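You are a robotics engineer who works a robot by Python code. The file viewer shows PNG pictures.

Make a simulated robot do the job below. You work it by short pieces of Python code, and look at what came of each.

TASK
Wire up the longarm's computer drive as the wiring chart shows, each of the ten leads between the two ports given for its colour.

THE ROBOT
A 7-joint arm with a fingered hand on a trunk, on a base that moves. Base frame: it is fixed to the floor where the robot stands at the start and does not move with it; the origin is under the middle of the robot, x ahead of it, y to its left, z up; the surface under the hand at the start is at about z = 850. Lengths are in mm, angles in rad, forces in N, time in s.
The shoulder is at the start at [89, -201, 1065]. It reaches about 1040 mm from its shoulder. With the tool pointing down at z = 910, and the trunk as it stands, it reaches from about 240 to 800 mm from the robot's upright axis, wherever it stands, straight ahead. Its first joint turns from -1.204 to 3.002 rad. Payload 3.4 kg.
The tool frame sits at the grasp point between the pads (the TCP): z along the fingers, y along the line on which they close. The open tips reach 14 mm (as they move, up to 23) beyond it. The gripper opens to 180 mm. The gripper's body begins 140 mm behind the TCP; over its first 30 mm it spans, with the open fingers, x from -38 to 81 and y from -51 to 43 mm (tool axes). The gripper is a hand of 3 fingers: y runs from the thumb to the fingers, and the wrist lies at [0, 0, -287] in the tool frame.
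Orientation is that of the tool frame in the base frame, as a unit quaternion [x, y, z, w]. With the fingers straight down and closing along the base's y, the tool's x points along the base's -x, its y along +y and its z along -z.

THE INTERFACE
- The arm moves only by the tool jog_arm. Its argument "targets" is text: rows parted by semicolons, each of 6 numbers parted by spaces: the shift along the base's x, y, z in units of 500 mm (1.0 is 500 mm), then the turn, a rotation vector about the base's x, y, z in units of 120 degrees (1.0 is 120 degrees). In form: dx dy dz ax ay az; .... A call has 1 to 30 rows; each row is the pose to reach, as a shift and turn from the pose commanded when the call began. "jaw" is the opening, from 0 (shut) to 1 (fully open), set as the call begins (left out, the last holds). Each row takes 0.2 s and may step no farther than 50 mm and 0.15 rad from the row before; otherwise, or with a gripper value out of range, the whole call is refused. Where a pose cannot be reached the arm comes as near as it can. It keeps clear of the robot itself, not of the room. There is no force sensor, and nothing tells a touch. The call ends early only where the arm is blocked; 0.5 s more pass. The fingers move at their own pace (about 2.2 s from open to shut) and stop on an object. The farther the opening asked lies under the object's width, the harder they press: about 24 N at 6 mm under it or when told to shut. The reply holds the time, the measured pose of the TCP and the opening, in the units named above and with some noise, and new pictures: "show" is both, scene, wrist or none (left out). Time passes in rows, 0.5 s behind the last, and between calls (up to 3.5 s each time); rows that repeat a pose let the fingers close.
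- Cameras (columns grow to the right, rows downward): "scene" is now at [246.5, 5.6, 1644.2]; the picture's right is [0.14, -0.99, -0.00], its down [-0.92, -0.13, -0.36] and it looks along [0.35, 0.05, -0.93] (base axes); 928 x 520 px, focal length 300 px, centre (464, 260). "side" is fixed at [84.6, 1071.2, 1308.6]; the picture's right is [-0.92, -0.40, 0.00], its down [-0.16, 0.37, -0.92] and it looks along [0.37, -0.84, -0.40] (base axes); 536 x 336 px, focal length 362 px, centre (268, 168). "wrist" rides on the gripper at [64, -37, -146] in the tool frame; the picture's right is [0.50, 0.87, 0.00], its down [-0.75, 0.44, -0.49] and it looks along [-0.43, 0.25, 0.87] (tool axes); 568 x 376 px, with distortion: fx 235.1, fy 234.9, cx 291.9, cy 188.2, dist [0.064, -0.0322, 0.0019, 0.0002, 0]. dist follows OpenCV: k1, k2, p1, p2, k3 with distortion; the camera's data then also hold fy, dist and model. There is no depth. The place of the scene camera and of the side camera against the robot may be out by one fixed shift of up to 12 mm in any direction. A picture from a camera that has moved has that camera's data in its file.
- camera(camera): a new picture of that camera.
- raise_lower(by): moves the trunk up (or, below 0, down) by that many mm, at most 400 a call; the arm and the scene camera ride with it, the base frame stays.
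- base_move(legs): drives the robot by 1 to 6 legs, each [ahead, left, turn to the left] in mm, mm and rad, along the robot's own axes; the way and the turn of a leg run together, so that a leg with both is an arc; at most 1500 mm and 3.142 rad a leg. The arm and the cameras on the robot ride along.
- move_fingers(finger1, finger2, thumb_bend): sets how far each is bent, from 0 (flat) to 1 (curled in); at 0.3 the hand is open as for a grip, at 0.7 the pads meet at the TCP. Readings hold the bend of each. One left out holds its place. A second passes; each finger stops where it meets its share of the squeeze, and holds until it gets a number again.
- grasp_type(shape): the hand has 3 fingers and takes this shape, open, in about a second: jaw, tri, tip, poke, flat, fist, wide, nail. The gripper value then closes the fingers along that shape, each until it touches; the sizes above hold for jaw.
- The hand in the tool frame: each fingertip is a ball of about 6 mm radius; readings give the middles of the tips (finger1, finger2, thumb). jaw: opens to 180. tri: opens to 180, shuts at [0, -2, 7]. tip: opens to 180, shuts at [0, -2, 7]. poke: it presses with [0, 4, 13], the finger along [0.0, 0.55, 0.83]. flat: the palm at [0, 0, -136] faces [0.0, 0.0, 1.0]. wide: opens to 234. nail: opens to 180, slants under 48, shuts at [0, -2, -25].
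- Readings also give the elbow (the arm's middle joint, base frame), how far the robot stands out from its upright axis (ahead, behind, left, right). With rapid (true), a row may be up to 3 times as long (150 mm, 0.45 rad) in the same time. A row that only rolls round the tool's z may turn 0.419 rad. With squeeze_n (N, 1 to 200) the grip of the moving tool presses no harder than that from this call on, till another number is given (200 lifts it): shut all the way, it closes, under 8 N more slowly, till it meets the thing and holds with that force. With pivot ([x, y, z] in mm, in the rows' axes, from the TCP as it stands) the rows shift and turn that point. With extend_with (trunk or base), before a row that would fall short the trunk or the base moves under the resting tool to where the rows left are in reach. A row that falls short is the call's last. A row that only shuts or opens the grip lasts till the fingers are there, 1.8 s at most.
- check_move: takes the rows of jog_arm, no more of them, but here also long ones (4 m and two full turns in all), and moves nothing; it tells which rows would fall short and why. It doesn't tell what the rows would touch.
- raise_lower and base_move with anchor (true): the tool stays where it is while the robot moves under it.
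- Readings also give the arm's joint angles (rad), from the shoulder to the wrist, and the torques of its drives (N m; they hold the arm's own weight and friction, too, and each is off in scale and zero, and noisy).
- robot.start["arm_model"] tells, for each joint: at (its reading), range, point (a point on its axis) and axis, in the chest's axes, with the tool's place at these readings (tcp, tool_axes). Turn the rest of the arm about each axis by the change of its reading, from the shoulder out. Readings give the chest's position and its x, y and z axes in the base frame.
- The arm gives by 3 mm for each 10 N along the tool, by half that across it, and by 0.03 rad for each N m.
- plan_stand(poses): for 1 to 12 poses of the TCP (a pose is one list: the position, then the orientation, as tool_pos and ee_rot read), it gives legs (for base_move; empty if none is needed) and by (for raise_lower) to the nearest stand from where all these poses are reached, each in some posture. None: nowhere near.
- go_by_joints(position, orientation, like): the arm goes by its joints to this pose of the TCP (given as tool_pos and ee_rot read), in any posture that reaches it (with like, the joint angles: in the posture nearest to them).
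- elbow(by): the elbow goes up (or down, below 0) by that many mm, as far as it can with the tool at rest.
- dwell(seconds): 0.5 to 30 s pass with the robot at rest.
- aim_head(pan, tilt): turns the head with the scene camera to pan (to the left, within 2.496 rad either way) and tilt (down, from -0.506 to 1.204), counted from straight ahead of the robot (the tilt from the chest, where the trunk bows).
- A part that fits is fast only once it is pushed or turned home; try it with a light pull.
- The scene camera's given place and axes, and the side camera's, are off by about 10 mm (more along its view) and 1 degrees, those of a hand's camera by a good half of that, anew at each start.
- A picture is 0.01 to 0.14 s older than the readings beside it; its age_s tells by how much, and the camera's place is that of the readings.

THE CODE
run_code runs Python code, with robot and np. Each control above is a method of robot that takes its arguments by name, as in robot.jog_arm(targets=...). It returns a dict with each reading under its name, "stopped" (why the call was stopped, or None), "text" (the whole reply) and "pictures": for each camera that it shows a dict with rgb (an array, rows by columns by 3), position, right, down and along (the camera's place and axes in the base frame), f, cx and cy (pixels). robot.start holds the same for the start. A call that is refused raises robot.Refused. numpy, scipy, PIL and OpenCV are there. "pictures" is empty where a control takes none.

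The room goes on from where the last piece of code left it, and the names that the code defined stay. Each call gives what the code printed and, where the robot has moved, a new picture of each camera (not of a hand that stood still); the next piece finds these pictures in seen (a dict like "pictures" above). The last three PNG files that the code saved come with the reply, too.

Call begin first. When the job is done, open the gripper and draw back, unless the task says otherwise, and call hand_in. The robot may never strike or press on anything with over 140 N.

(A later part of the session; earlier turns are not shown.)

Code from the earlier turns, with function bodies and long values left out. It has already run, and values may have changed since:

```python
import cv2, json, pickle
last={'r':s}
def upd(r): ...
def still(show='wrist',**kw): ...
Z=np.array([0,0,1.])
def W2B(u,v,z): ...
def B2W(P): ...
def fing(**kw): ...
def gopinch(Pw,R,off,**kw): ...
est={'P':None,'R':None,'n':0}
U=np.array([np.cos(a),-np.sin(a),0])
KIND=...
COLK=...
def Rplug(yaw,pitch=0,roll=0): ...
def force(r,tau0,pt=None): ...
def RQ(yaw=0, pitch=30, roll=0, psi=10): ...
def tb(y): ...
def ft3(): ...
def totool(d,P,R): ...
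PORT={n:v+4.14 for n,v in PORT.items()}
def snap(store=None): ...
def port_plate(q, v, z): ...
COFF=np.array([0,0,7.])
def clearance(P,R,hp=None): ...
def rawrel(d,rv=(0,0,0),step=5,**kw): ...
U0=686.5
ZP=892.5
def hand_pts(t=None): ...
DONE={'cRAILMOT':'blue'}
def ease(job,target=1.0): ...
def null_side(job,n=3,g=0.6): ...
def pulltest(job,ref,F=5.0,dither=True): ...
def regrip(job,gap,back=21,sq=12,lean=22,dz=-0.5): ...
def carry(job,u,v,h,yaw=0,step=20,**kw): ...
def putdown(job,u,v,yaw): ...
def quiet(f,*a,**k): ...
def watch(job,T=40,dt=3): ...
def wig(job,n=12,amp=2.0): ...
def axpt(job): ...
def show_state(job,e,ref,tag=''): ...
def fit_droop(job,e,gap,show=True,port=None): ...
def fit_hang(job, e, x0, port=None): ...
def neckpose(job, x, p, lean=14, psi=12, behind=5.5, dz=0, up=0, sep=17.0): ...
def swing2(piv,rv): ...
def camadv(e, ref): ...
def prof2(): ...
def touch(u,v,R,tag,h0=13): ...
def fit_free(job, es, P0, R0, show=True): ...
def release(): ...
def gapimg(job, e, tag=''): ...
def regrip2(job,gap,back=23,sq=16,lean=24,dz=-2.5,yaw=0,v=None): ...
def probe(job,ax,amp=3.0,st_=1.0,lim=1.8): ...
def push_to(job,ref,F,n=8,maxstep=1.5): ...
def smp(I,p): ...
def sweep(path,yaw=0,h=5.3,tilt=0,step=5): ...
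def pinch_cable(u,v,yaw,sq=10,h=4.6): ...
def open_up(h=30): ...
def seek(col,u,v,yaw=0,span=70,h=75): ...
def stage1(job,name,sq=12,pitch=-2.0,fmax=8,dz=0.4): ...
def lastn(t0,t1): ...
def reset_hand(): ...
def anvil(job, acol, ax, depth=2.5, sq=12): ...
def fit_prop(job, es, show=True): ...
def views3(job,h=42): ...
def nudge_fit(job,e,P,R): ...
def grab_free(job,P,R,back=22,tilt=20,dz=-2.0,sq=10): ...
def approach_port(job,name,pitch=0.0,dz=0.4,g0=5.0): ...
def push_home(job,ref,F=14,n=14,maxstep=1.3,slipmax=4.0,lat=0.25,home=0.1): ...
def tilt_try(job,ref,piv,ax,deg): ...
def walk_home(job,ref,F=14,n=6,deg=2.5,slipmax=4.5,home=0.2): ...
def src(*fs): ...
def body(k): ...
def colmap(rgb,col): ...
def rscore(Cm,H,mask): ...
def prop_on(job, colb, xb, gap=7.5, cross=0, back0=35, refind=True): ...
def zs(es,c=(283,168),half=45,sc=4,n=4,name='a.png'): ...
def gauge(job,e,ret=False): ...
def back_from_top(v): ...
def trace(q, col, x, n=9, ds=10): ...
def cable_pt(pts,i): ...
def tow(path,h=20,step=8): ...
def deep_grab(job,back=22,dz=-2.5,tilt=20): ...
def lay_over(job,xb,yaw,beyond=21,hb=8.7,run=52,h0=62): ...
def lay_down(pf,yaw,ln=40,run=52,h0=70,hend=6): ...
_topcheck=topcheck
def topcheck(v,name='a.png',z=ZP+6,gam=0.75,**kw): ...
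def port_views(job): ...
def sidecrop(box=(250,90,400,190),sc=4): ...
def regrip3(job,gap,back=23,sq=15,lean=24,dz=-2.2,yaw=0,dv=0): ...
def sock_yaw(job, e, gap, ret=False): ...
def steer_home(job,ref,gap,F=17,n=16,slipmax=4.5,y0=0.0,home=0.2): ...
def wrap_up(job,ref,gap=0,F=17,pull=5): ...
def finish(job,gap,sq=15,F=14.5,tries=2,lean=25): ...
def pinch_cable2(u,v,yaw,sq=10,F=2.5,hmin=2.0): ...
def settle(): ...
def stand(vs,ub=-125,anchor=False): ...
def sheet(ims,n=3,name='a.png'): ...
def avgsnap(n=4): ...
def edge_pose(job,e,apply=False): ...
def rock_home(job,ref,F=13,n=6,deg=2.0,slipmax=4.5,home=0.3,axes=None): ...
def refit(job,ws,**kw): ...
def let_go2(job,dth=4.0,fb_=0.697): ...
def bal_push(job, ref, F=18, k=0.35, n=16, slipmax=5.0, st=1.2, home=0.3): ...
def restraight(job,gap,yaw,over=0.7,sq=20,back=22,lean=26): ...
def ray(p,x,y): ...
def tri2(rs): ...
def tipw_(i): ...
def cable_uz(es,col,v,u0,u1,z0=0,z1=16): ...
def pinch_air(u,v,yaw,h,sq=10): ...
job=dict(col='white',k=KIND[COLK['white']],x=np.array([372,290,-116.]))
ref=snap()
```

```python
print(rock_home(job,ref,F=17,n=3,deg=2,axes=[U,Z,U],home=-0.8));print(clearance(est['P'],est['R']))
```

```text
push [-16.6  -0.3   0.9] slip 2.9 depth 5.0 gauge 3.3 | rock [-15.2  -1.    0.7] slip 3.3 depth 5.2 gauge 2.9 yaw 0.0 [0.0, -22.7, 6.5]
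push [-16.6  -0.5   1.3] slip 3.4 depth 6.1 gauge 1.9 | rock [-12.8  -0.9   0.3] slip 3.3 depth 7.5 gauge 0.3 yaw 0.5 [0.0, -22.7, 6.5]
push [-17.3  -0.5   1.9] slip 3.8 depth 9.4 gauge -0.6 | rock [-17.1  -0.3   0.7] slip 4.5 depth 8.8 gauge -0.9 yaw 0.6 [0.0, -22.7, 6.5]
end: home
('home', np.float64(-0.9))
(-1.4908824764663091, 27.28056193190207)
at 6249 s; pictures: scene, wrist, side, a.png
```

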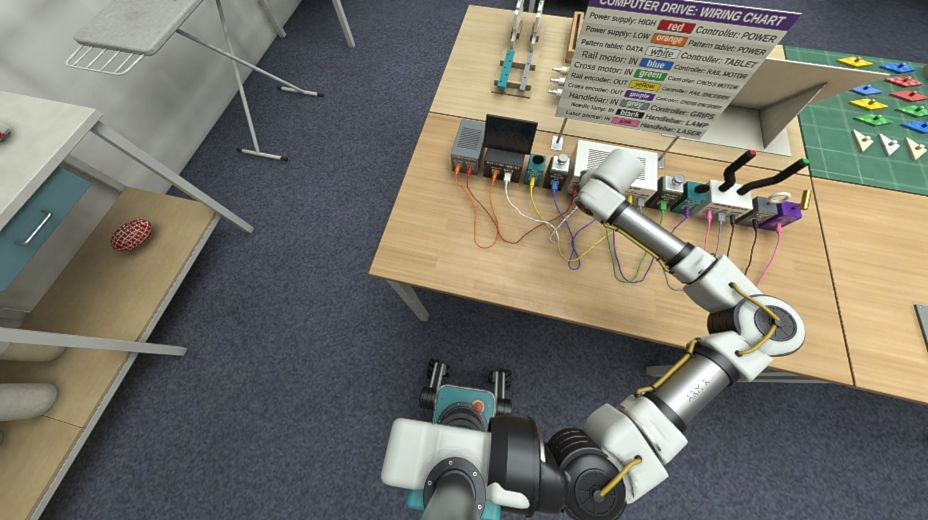

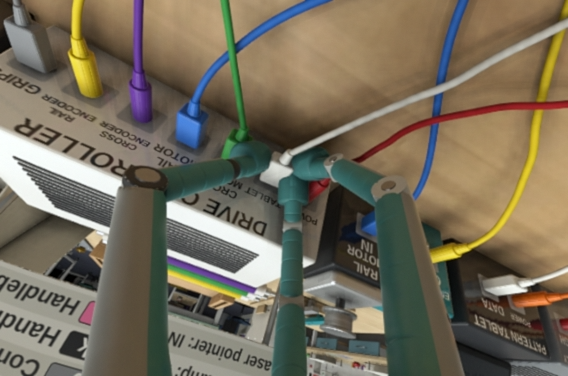

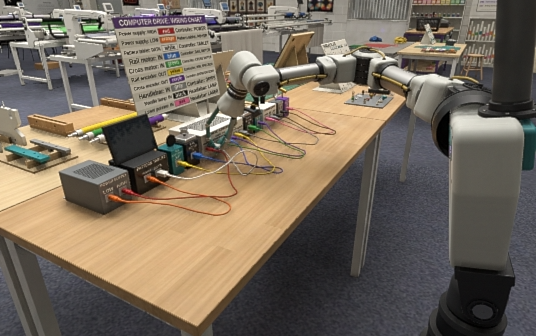

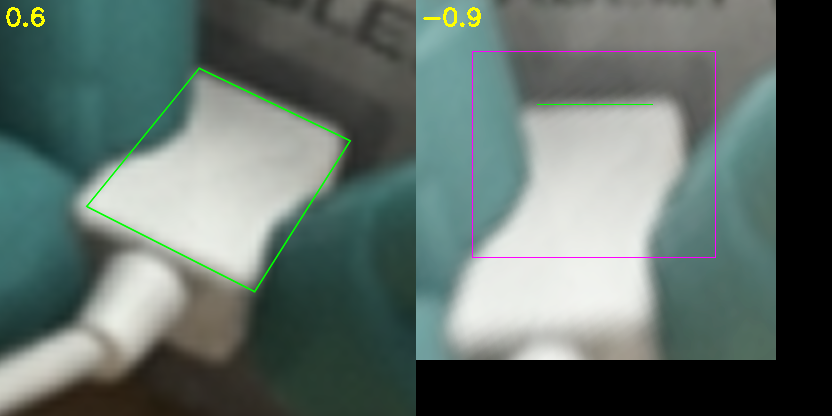

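```python
print(ease(job,0)); print(null_side(job)); e=pulltest(job,ref,5,dither=False); print('gauge',gauge(job,snap()))
for i in range(5):
    f=force(last['r'],job['tau0'])
    if -f[0]>9: break
    rawrel(U*np.clip(0.42*(10+f[0]),0,1.2));still('none')
print(force(last['r'],job['tau0']),'gauge',gauge(job,snap()))
let_go2(job,dth=3.2); DONE['cTABLET']='white'; im=topcheck(178,z=ZP+3,w=45,res=12)
```

```text
[ 2.57 -2.5  -0.03]
[3.4 0.1 0.4]
pull (N, moved mm): [(3.7, -0.5), (5.4, -0.1)]
gauge -0.7
[-9.22  2.99  1.32] gauge -0.9
at 6274 s; pictures: scene, wrist, side, a.png
```

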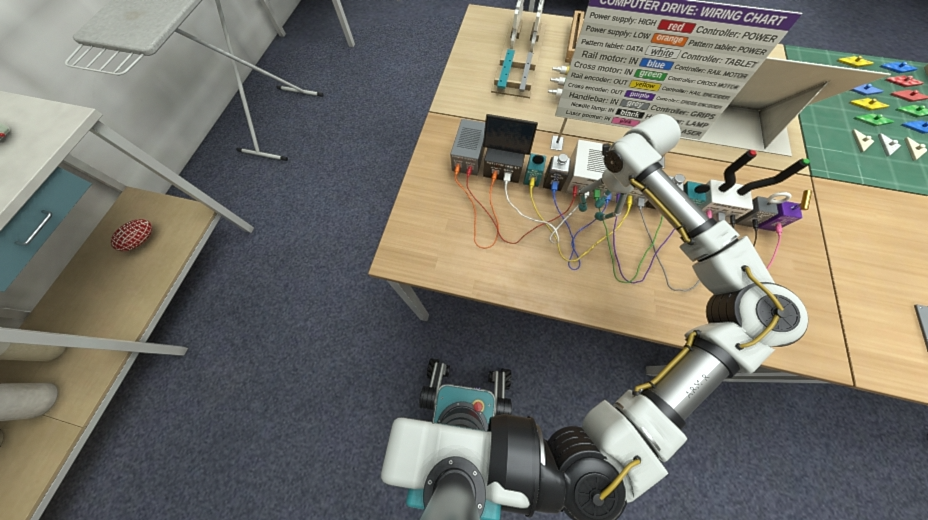

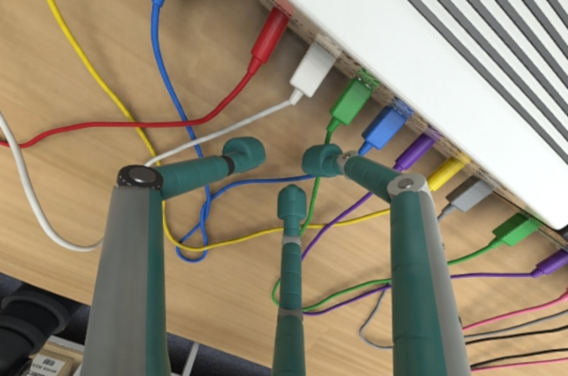

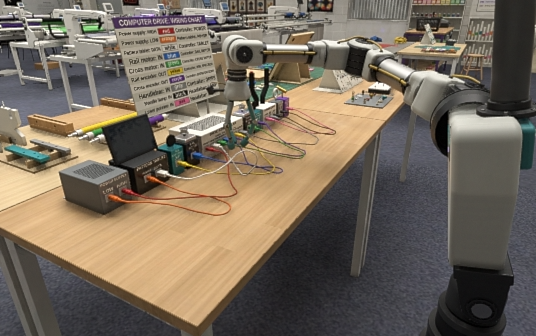

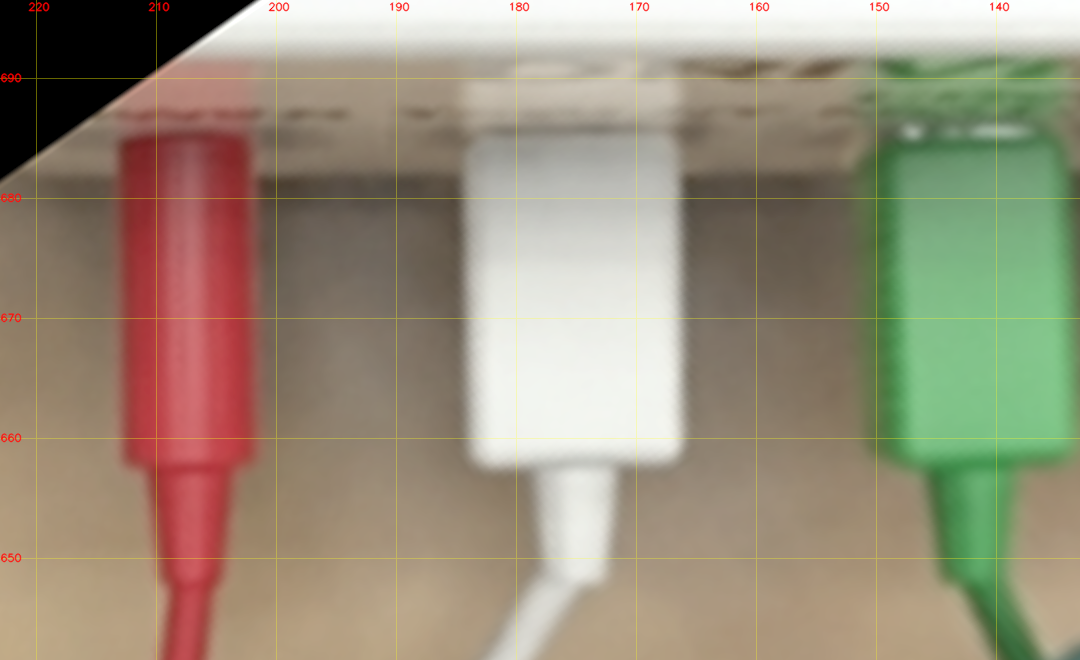

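```python
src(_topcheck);print(DONE,len(DONE))
SURV={}
def surv(names):
    out=[]
    for n_ in names:
        col=DONE[n_];kind=COLK[col];zt=ZP+(KIND[kind]['ht']/2)
        im=topcheck(PORT[n_],name=None,z=zt,w=16,res=12).copy();im=im[:460];cv2.putText(im,n_,(5,450),0,.8,(255,255,0),2);SURV[n_]=im;out.append(im)
    sheet(out,min(4,len(out)));return
surv(['cRAILMOT','cCROSSMOT','cTABLET','cPOWER','rmotIN','rencOUT','tabDATA'])
```

```text
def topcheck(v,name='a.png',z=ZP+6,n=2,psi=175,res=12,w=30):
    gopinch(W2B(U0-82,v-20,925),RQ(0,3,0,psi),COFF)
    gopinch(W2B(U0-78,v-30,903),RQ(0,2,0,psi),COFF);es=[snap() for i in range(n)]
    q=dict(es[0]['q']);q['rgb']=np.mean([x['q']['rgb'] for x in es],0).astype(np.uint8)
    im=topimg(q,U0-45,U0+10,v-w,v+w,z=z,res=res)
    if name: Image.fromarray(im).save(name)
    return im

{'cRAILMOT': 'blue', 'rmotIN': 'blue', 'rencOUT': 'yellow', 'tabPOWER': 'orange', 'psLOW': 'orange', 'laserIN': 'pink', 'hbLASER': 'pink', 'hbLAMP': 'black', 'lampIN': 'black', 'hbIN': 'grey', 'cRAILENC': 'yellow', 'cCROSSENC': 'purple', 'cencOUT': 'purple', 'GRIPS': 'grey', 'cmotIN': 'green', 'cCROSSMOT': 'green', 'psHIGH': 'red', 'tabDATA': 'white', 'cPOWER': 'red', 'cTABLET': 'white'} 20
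at 6291 s; pictures: scene, wrist, side, a.png
```

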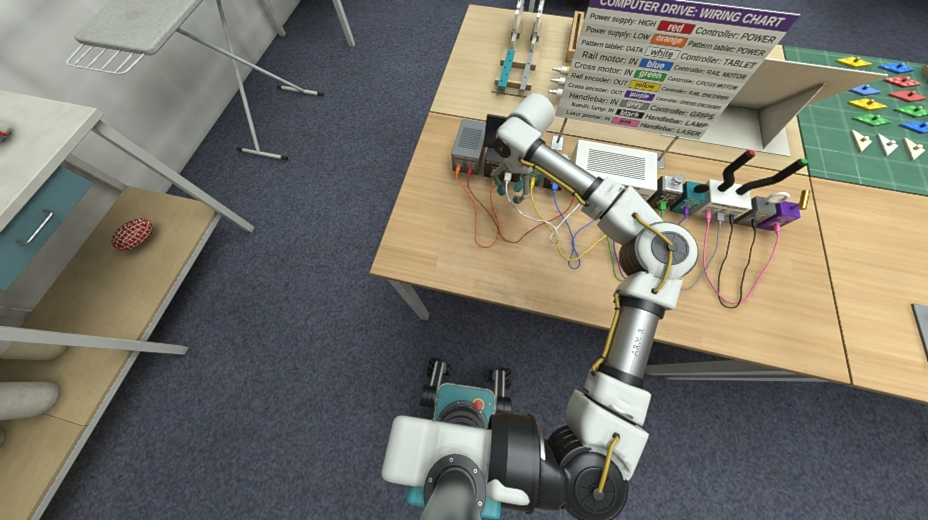

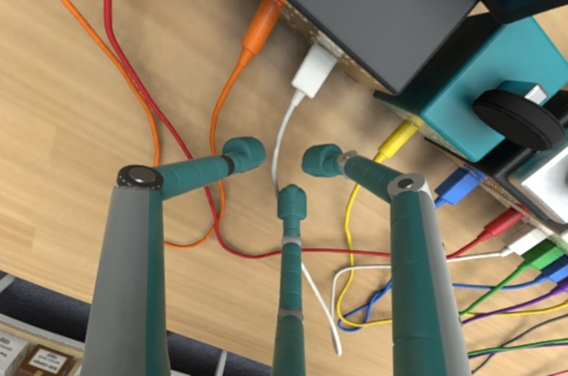

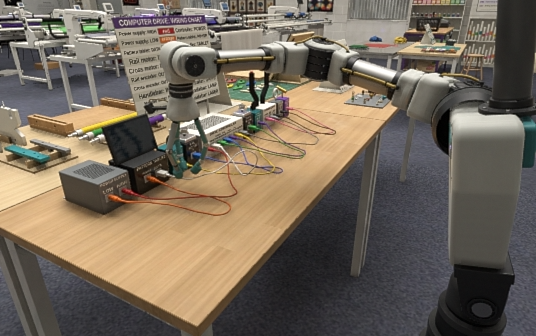

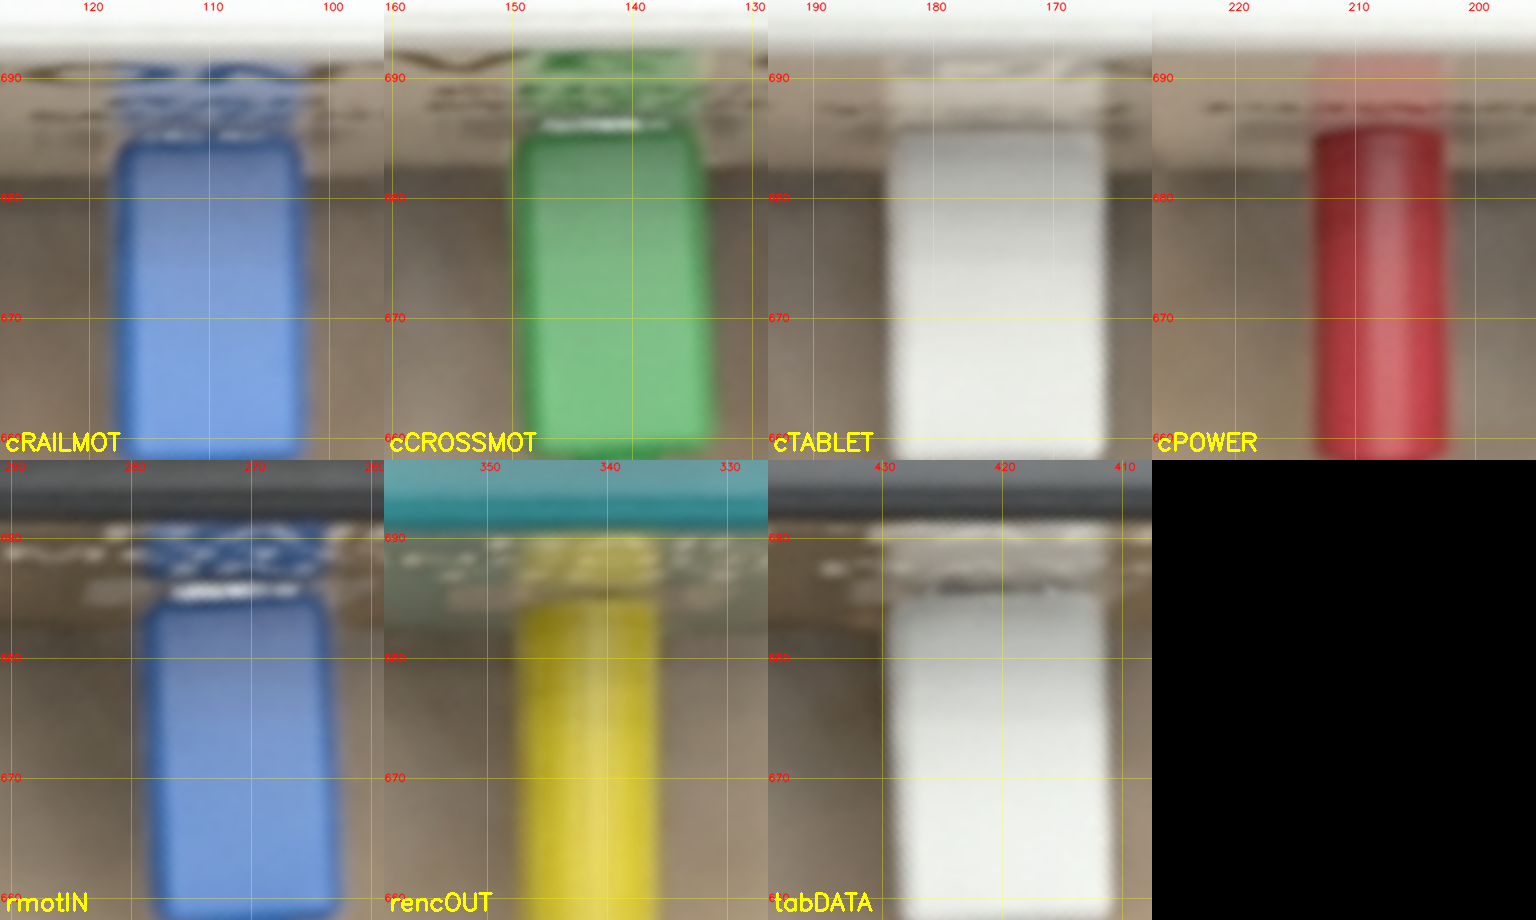

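```python
print(KIND,COLK);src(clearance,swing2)
def newjob(name):
    col=DONE[name];return dict(col=col,k=KIND[COLK[col]],port=(PORT[name],ZP-0.7),name=name,frozen=True,back=22)
gopinch(W2B(U0-82,290,928),RQ(0,3,0,175),COFF)
job=newjob('rmotIN');ref=restraight(job,0.7,2.5,over=0.5,sq=18,back=21.5,lean=25);job['ty']=ft3()[2][1];print(clearance(est['P'],est['R']))
```

```text
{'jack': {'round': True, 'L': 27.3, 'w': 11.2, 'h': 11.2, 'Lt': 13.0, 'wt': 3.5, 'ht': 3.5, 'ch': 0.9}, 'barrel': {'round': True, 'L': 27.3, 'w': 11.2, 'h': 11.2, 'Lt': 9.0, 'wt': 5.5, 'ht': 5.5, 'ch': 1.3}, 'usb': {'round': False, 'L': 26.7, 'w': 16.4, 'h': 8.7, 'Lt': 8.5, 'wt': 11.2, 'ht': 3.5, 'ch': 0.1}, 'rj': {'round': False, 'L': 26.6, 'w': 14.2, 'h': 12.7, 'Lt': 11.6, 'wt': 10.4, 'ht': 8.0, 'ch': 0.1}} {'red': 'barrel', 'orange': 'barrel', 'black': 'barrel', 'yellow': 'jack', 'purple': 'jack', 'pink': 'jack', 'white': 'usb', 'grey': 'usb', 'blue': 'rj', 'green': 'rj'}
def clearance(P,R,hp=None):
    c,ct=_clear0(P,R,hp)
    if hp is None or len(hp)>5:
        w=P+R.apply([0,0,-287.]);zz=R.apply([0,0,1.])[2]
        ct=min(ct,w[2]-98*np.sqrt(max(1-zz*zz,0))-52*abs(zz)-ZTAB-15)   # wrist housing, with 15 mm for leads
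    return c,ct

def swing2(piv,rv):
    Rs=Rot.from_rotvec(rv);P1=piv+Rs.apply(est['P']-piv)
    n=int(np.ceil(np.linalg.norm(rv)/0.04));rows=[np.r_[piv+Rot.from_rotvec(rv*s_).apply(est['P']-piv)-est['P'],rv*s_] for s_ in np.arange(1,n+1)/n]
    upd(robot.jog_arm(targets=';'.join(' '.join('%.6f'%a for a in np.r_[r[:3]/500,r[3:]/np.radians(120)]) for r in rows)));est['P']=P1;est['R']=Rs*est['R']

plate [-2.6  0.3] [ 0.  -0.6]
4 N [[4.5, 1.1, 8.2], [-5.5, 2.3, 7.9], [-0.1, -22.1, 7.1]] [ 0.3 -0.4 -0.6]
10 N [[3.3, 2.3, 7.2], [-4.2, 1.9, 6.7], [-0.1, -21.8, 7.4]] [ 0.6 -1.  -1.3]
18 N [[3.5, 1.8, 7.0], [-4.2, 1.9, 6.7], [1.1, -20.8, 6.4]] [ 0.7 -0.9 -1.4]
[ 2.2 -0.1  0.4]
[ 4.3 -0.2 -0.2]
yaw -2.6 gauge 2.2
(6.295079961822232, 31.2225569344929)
at 6311 s; pictures: scene, wrist, side, b.png
```

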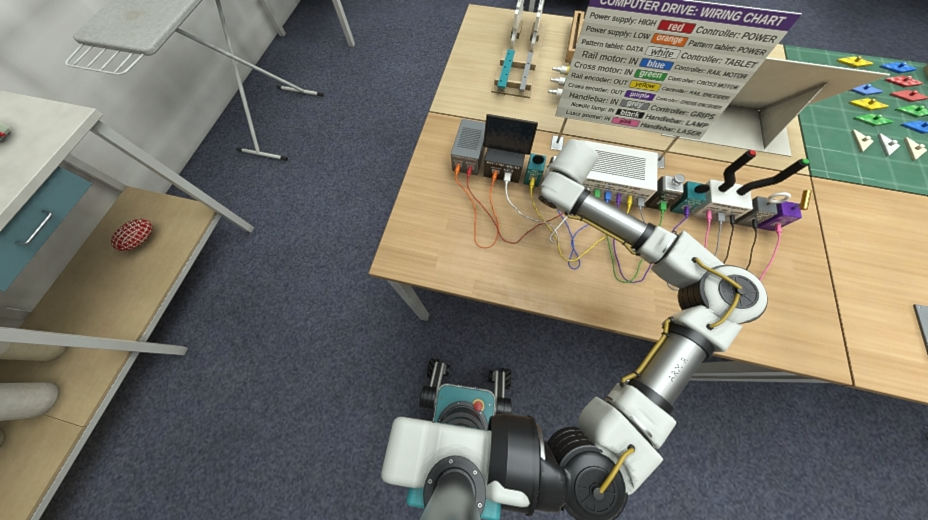

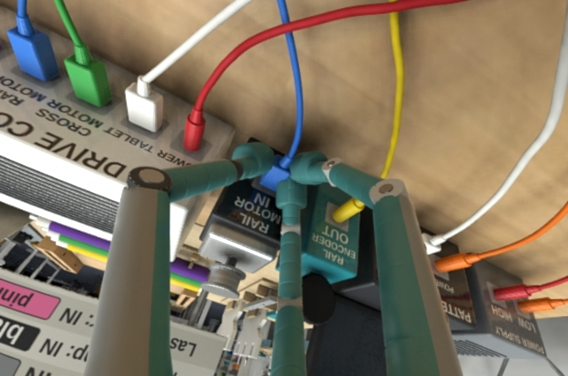

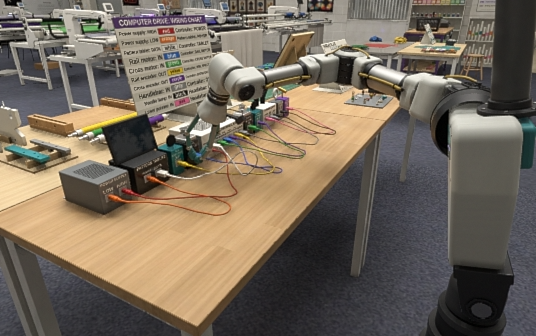

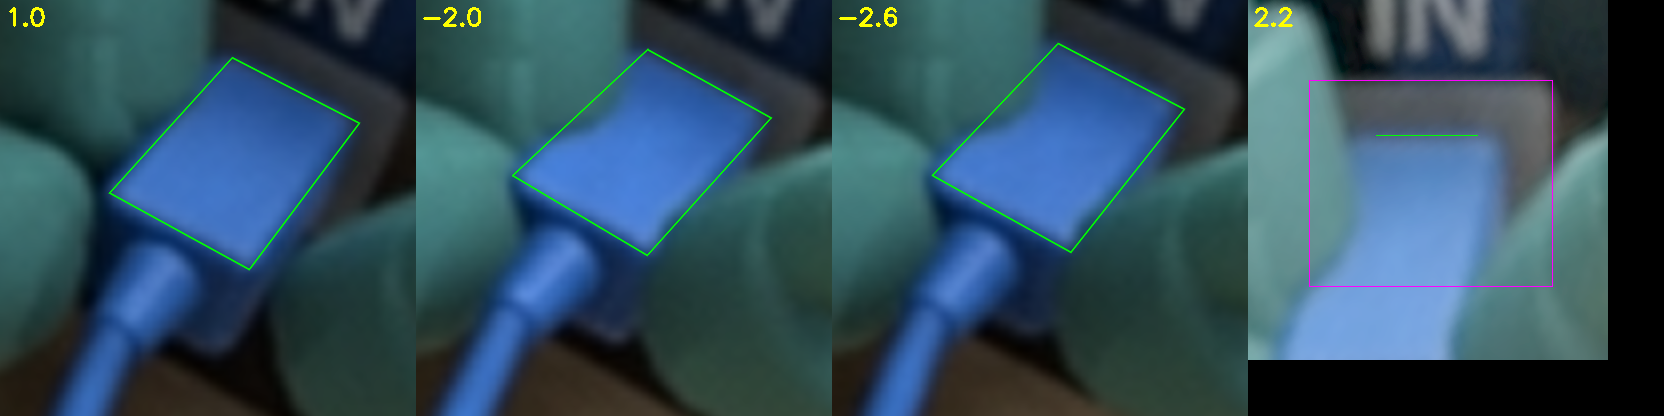

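```python
print(bal_push(job,ref,F=15,k=0.1,home=-9));print(rock_home(job,ref,F=16,n=2,deg=1.5,axes=[U,Z],home=-9));print(clearance(est['P'],est['R']))
```

```text
F [3.4 0.2 0.2] turn 0.3 slip 0.1 gauge 2.3 yaw -3.8 [[3.5, 1.8, 7.0], [-4.2, 1.9, 6.7], [1.1, -20.8, 6.4]]
 F [-2.   0.5  0.7] turn 0.3 slip 0.5 gauge 2.4 yaw -3.4 [[3.9, 1.7, 7.2], [-2.5, 2.5, 6.9], [1.1, -20.8, 6.4]]
 F [-5.6  1.2  1.1] turn 0.5 slip 0.9 gauge 2.4 yaw -2.8 [[3.9, 1.7, 7.2], [-2.5, 2.5, 6.9], [1.1, -20.8, 6.4]]
 F [-7.8  0.6 -0.1] turn 0.8 slip 1.2 gauge 2.1 yaw -3.1 [[3.9, 1.7, 7.2], [-2.5, 2.5, 6.9], [1.1, -20.8, 6.4]]
 F [-11.6   0.3   1. ] turn 1.0 slip 1.8 gauge 1.9 yaw -2.4 [[5.4, 2.3, 6.0], [-2.7, 1.6, 7.2], [1.1, -20.8, 6.4]]
 F [-13.2   0.6   1.6] turn 1.4 slip 2.0 gauge 1.8 yaw -1.0 [[5.4, 2.3, 6.0], [-2.7, 1.6, 7.2], [1.1, -20.8, 6.4]]
 F [-15.1   0.4   1.3] turn 1.5 slip 2.2 gauge 1.7 yaw -1.2 [[5.4, 2.3, 6.0], [-0.5, 1.8, 6.7], [1.1, -20.8, 6.4]]
end: force
('force', np.float64(1.7))
push [-15.8   0.4   1.1] slip 2.3 depth 12.0 gauge 1.4 | rock [-16.9   0.6   1.4] slip 2.3 depth 11.6 gauge 0.9 yaw -0.8 [0.6, -22.1, 6.4]
push [-16.9   0.6   1.4] slip 2.3 depth 11.6 gauge 0.9 | rock [-16.2   1.4   1.2] slip 2.3 depth 11.8 gauge 1.1 yaw -1.0 [0.6, -22.1, 6.4]
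end: steps
('steps', np.float64(1.1))
(-1.4439519544997559, 30.395968732409415)
at 6324 s; pictures: scene, wrist, side, a.png
```

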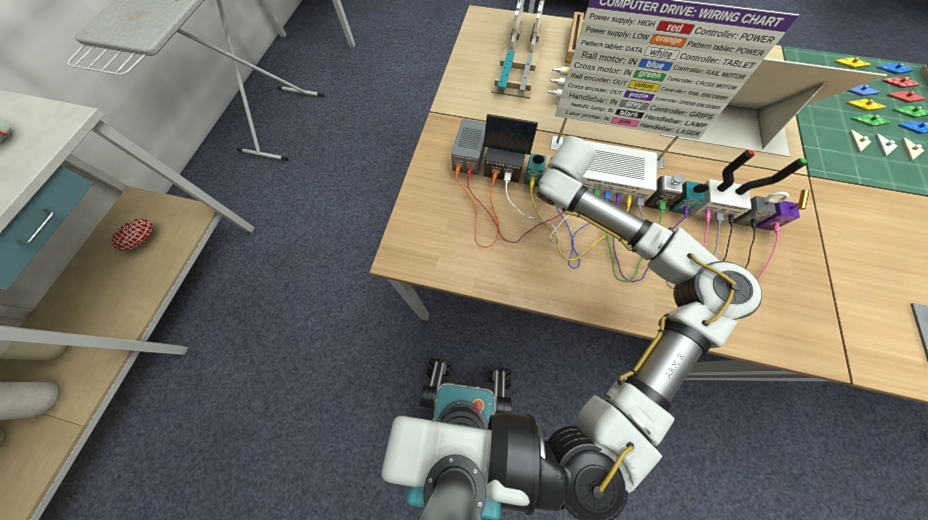

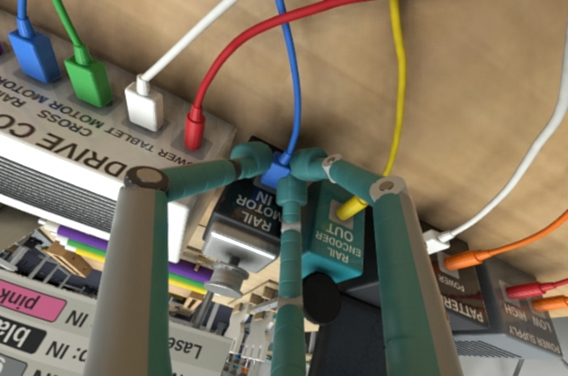

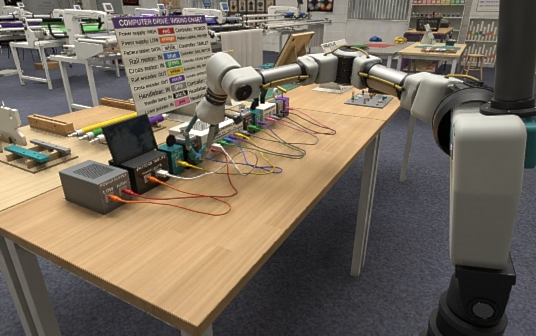

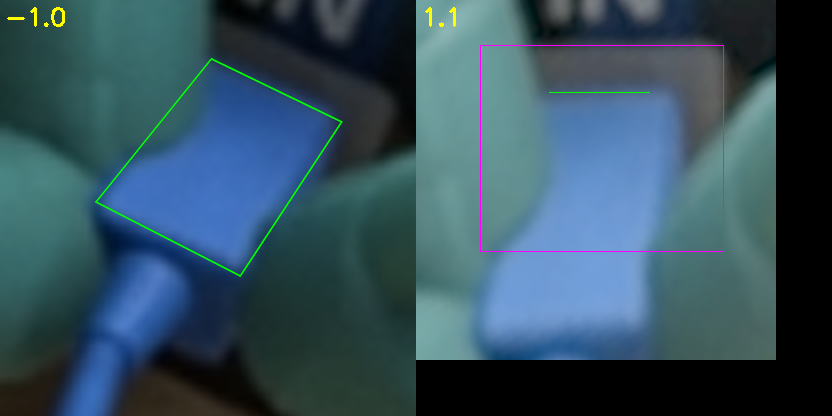

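```python
let_go2(job);old=SURV['rmotIN'];surv(['rmotIN']);sheet([old,SURV['rmotIN']],2)
```

```text
at 6344 s; pictures: scene, wrist, side, a.png
```

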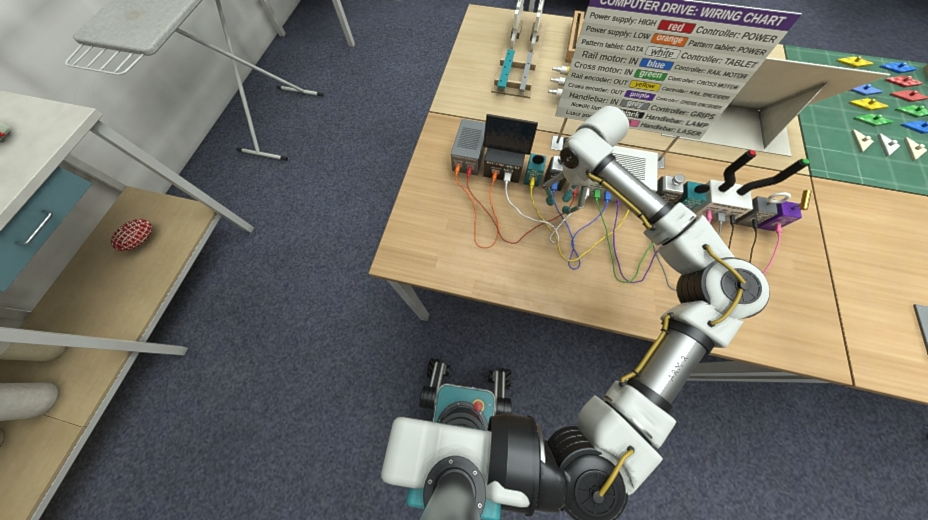

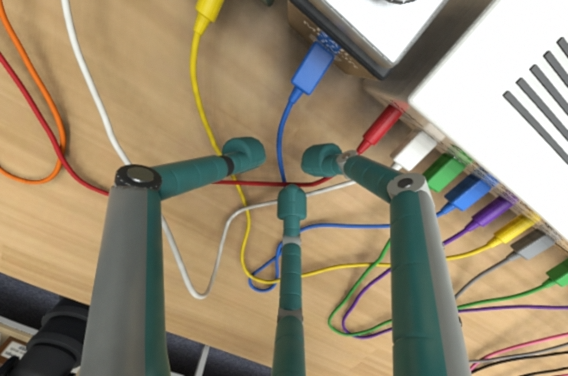

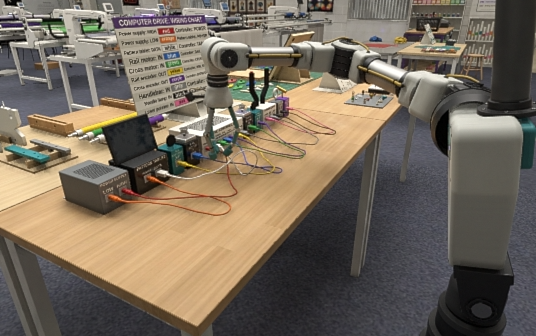

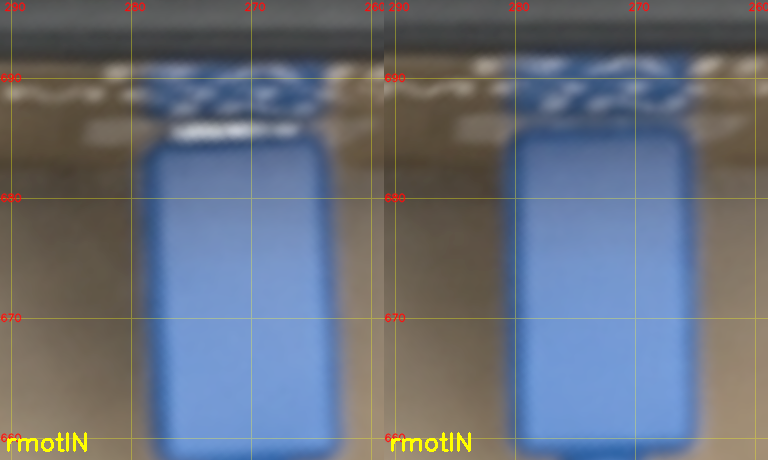

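```python
def knob_pts(t):
    hp=hand_pts(t);out=[]
    for i in range(3):
        a=hp[i*22,:3];b=hp[i*22+3,:3];d=(b-a)/np.linalg.norm(b-a)
        out.append(np.array([np.r_[a+d*s_,r_] for s_,r_ in((0,5.3),(5,7),(9,7.5),(13,7.5),(17,7.5))]))
    return out
def nb_clear(P,R,t,name):
    res=[]
    for K in knob_pts(np.array(t,float)):
        W=B2W(P+R.apply(K[:,:3]));best=(99,'')
        for n_,c_ in DONE.items():
            if n_==name or abs(PORT[n_]-PORT[name])>70: continue
            k=KIND[COLK[c_]];du=np.maximum(U0-k['L']-W[:,0],0);dv=np.abs(W[:,1]-PORT[n_]);dz=np.abs(W[:,2]-ZP+0.3)
            d=np.hypot(du,np.maximum(np.hypot(dv,dz)-k['w']/2,0)) if k['round'] else np.sqrt(du**2+np.maximum(dv-k['w']/2,0)**2+np.maximum(dz-k['h']/2,0)**2)
            best=min(best,(round(float((d-K[:,3]).min()),1),n_))
        res.append(best)
    return res
def try_(name,roll,dz,lean=26,back=21.5):
    k=KIND[COLK[DONE[name]]];w=k['w'];R=RQ(0,lean,roll,0);o=np.array([0,2.4-5.2-w/2-0.6,7.]);P=W2B(U0-back,PORT[name],ZP-0.3+dz)-R.apply(o)
    for lab,t in(('open',[[6.5,4.5,7],[-6.5,4.5,7],[0,2.3-(w+10.4)-3,7]]),('shut',[[4,2,7],[-4,2,7],[0,2-(w+8.5),7]])):
        print(name,'roll',roll,'dz',dz,lab,nb_clear(P,R,t,name),'tips z',np.round([B2W(P+R.apply(x))[2]-ZP+0.3 for x in t],1))
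for roll in(0,-6,6):
    for dz in(-0.4,2): try_('cCROSSMOT',roll,dz)
try_('cTABLET',0,-0.4,27)
```

```text
cCROSSMOT roll 0 dz -0.4 open [(2.7, 'cTABLET'), (1.8, 'cTABLET'), (-2.2, 'cRAILMOT')] tips z [-3.2  2.4 -0.4]
cCROSSMOT roll 0 dz -0.4 shut [(3.7, 'cTABLET'), (3.5, 'cTABLET'), (1.2, 'cRAILMOT')] tips z [-2.2  1.4 -0.4]
cCROSSMOT roll 0 dz 2 open [(2.7, 'cTABLET'), (2.9, 'cTABLET'), (-0.6, 'cRAILMOT')] tips z [-0.8  4.8  2. ]
cCROSSMOT roll 0 dz 2 shut [(3.7, 'cTABLET'), (4.6, 'cTABLET'), (2.6, 'cRAILMOT')] tips z [0.2 3.8 2. ]
cCROSSMOT roll -6 dz -0.4 open [(2.8, 'cTABLET'), (0.2, 'cTABLET'), (0.1, 'cRAILMOT')] tips z [-4.8  0.9  1.1]
cCROSSMOT roll -6 dz -0.4 shut [(3.6, 'cTABLET'), (1.9, 'cTABLET'), (3.3, 'cRAILMOT')] tips z [-3.5  0.   0.7]
cCROSSMOT roll -6 dz 2 open [(2.8, 'cTABLET'), (1.4, 'cTABLET'), (1.0, 'cRAILMOT')] tips z [-2.4  3.3  3.5]
cCROSSMOT roll -6 dz 2 shut [(3.6, 'cTABLET'), (3.1, 'cTABLET'), (4.5, 'cRAILMOT')] tips z [-1.1  2.4  3.1]
cCROSSMOT roll 6 dz -0.4 open [(2.7, 'cTABLET'), (3.3, 'cTABLET'), (-4.0, 'cRAILMOT')] tips z [-1.7  4.  -1.9]
cCROSSMOT roll 6 dz -0.4 shut [(4.0, 'cTABLET'), (5.0, 'cTABLET'), (-1.1, 'cRAILMOT')] tips z [-0.8  2.7 -1.5]
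cCROSSMOT roll 6 dz 2 open [(2.7, 'cTABLET'), (4.6, 'cTABLET'), (-2.9, 'cRAILMOT')] tips z [0.7 6.4 0.5]
cCROSSMOT roll 6 dz 2 shut [(4.1, 'cTABLET'), (5.8, 'cTABLET'), (0.6, 'cRAILMOT')] tips z [1.6 5.1 0.9]
cTABLET roll 0 dz -0.4 open [(3.9, 'cPOWER'), (4.6, 'cPOWER'), (-3.0, 'cCROSSMOT')] tips z [-3.4  2.6 -0.4]
cTABLET roll 0 dz -0.4 shut [(4.9, 'cPOWER'), (6.3, 'cPOWER'), (0.6, 'cCROSSMOT')] tips z [-2.2  1.4 -0.4]
at 6344 s; pictures: none, as the robot has not moved
```

```python
def regrip4(job,gap,back=21.5,sq=18,lean=26,dz=1.2,yaw=0,roll=-4,mg=2.2):
    k=job['k'];pv,pz=job['port'];z=ZP-0.3;R=RQ(yaw,lean,roll,0);w=k['w'];dv=-np.sin(np.radians(yaw))*(gap+back+2)
    o=np.array([0,2.4-5.2-w/2-0.6,7.]);ub=U0-gap-back
    if (R*est['R'].inv()).magnitude()>1.9: gopinch(W2B(U0-82,pv-20,930),RQ(0,3,0,175),COFF);gopinch(W2B(U0-82,pv-10,930),RQ(0,5,0,90),COFF)
    gopinch(W2B(ub-30,pv+dv,z+36),R,o)
    still('none',squeeze_n=200);yt=2.3-(w+10.4)-mg
    fing(finger1=0.68,finger2=0.68,thumb_bend=tb(yt-5));fing(finger1=0.705,finger2=0.705,thumb_bend=tb(yt))
    gopinch(W2B(ub-8,pv+dv,z+19),R,o);e1=snap();p1=port_plate(e1['q'],pv,z)
    gopinch(W2B(ub-1,np.clip(p1[0],pv-1,pv+1)+dv,z+dz),R,o,step=5,contact=True);e2=snap();p2=port_plate(e2['q'],pv,z);print('plate',np.round(p1-[pv,z],1),np.round(p2-[pv,z],1),ft3())
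    job['tau0']=np.array(e2['r']['joint torques']);job['Pin'],job['Rin']=totool(e2,W2B(U0-gap,p2[0]-np.sin(np.radians(yaw))*(gap+2),p2[1]),Rplug(yaw));job['x']=np.array([U0-gap-k['L']/2,pv,0])
    for q_ in sorted({4,min(sq,10),sq}):
        still('none',jaw=0,squeeze_n=q_);upd(robot.dwell(seconds=0.5));print(q_,'N',ft3(),np.round(force(last['r'],job['tau0']),1))
    ref=snap();job['ty']=ft3()[2][1];return [e1,e2,ref]
def restraight4(job,gap,yaw,over=0.0,**kw):
    g=regrip4(job,gap,yaw=yaw,**kw);print(null_side(job))
    piv=W2B(U0+2.5,job['port'][0],ZP-0.3)
    if abs(yaw+over)>0.3: swing2(piv,Z*np.radians(-yaw-over));print(null_side(job))
    ref=snap();job['ref']=ref;job['turn']=0
    print('yaw %.1f gauge %.1f'%(sock_yaw(job,ref,gap),gauge(job,ref)));sheet([sock_yaw(job,x,gap,True)[1] for x in (g[1],g[2],ref)]+[gauge(job,ref,True)[1]],4,'b.png');return ref
gopinch(W2B(U0-82,245,928),RQ(0,3,0,175),COFF)
job=newjob('cCROSSMOT');ref=restraight4(job,0.5,2.0,over=-0.5);print(clearance(est['P'],est['R']))
```

```text
plate [-2.7 -1. ] [ 0.4 -0.5] [[5.5, 2.7, 7.7], [-6.3, 3.0, 7.3], [-0.1, -25.6, 6.9]]
4 N [[4.4, 3.1, 6.7], [-4.9, 3.0, 6.8], [0.0, -23.0, 7.7]] [ 0.5 -0.6 -1.2]
10 N [[3.7, 2.1, 7.1], [-4.5, 2.1, 7.2], [-0.5, -21.4, 6.3]] [ 0.4 -0.4 -1.7]
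18 N [[2.8, 0.9, 7.5], [-4.5, 2.1, 7.2], [-0.4, -20.4, 5.5]] [ 0.7 -0.4 -1.6]
[ 0.1 -0.   0.4]
[1.9 0.4 0.5]
yaw 2.0 gauge 1.2
(7.056168311877569, 31.631871578996993)
at 6364 s; pictures: scene, wrist, side, b.png
```

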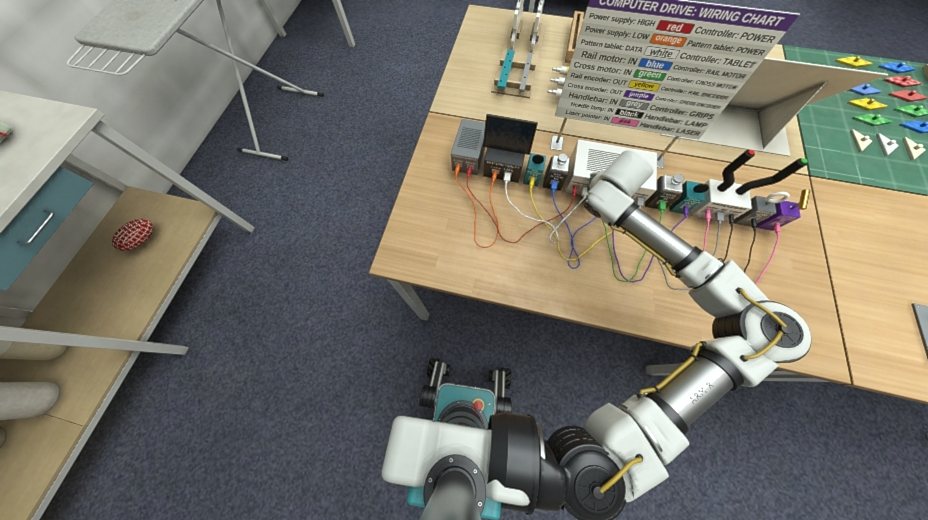

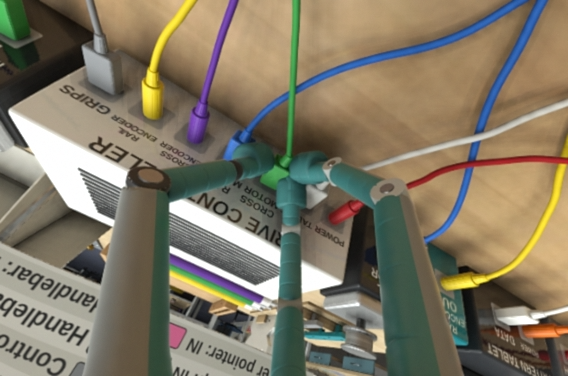

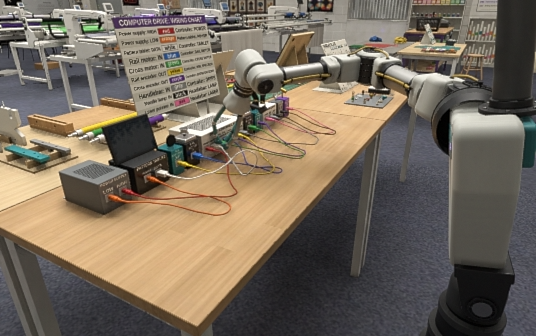

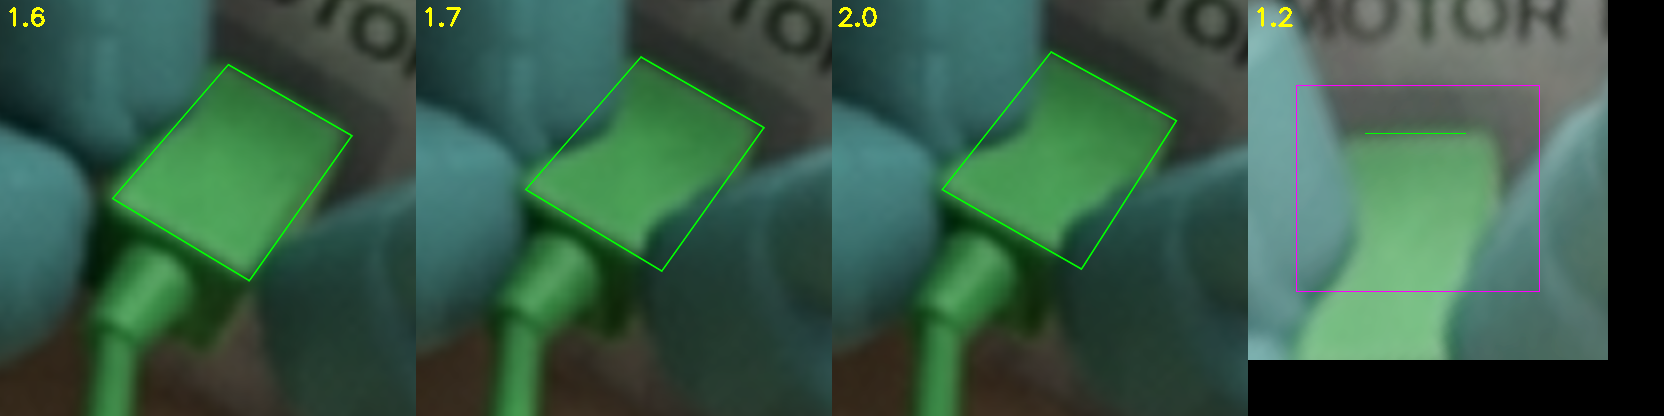

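```python
print(bal_push(job,ref,F=15,k=0.15,home=-9));print(rock_home(job,ref,F=16,n=2,deg=1.5,axes=[U,Z],home=-9));print(clearance(est['P'],est['R']))
let_go2(job,dth=3.0);old=[SURV[n_] for n_ in('cRAILMOT','cCROSSMOT','cTABLET')];surv(['cRAILMOT','cCROSSMOT','cTABLET']);sheet(old+[SURV[n_] for n_ in('cRAILMOT','cCROSSMOT','cTABLET')],3)
```

```text
F [-1.7  0.2  0.5] turn 0.4 slip 0.2 gauge 1.4 yaw 1.1 [[3.9, 2.3, 7.2], [-4.5, 2.1, 7.2], [-0.4, -20.4, 5.5]]
 F [-4.3  0.1  0.6] turn 0.7 slip 0.5 gauge 1.5 yaw 0.9 [[3.9, 2.3, 7.2], [-2.5, 2.1, 7.4], [-0.4, -20.4, 5.5]]
 F [-7.3 -0.4  0.9] turn 1.0 slip 0.9 gauge 1.6 yaw 0.5 [[3.9, 2.3, 7.2], [-2.8, 1.7, 5.6], [-0.4, -20.4, 5.5]]
 F [-9.2  0.6  1.3] turn 1.5 slip 1.1 gauge 1.4 yaw 0.4 [[3.9, 2.3, 7.2], [-2.8, 1.7, 5.6], [-0.4, -20.4, 5.5]]
 F [-12.3   0.1   1.5] turn 1.8 slip 1.5 gauge 1.0 yaw 0.7 [[3.9, 2.3, 7.2], [-3.8, 1.9, 6.4], [-0.4, -20.4, 5.5]]
 F [-13.3   0.1   1.4] turn 2.2 slip 1.8 gauge 0.8 yaw 0.6 [[4.6, 2.3, 6.8], [-2.2, 1.8, 5.6], [-0.4, -20.4, 5.5]]
 F [-15.1  -0.1   1.5] turn 2.2 slip 2.0 gauge 0.9 yaw 2.1 [[4.6, 2.3, 6.8], [-2.2, 1.8, 5.6], [-0.4, -20.4, 5.5]]
end: force
('force', np.float64(0.9))
push [-15.4  -0.1   1.6] slip 2.0 depth 11.8 gauge 0.5 | rock [-14.    0.2   1.6] slip 2.3 depth 12.0 gauge 1.1 yaw 2.1 [-0.4, -20.4, 5.5]
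push [-15.3   0.1   1.4] slip 2.4 depth 12.3 gauge 0.5 | rock [-13.2  -0.7   1.3] slip 2.8 depth 12.5 gauge 0.6 yaw 2.1 [-0.4, -20.4, 5.5]
end: steps
('steps', np.float64(0.6))
(-0.6366668655171583, 31.730106487585545)
at 6397 s; pictures: scene, wrist, side, a.png
```

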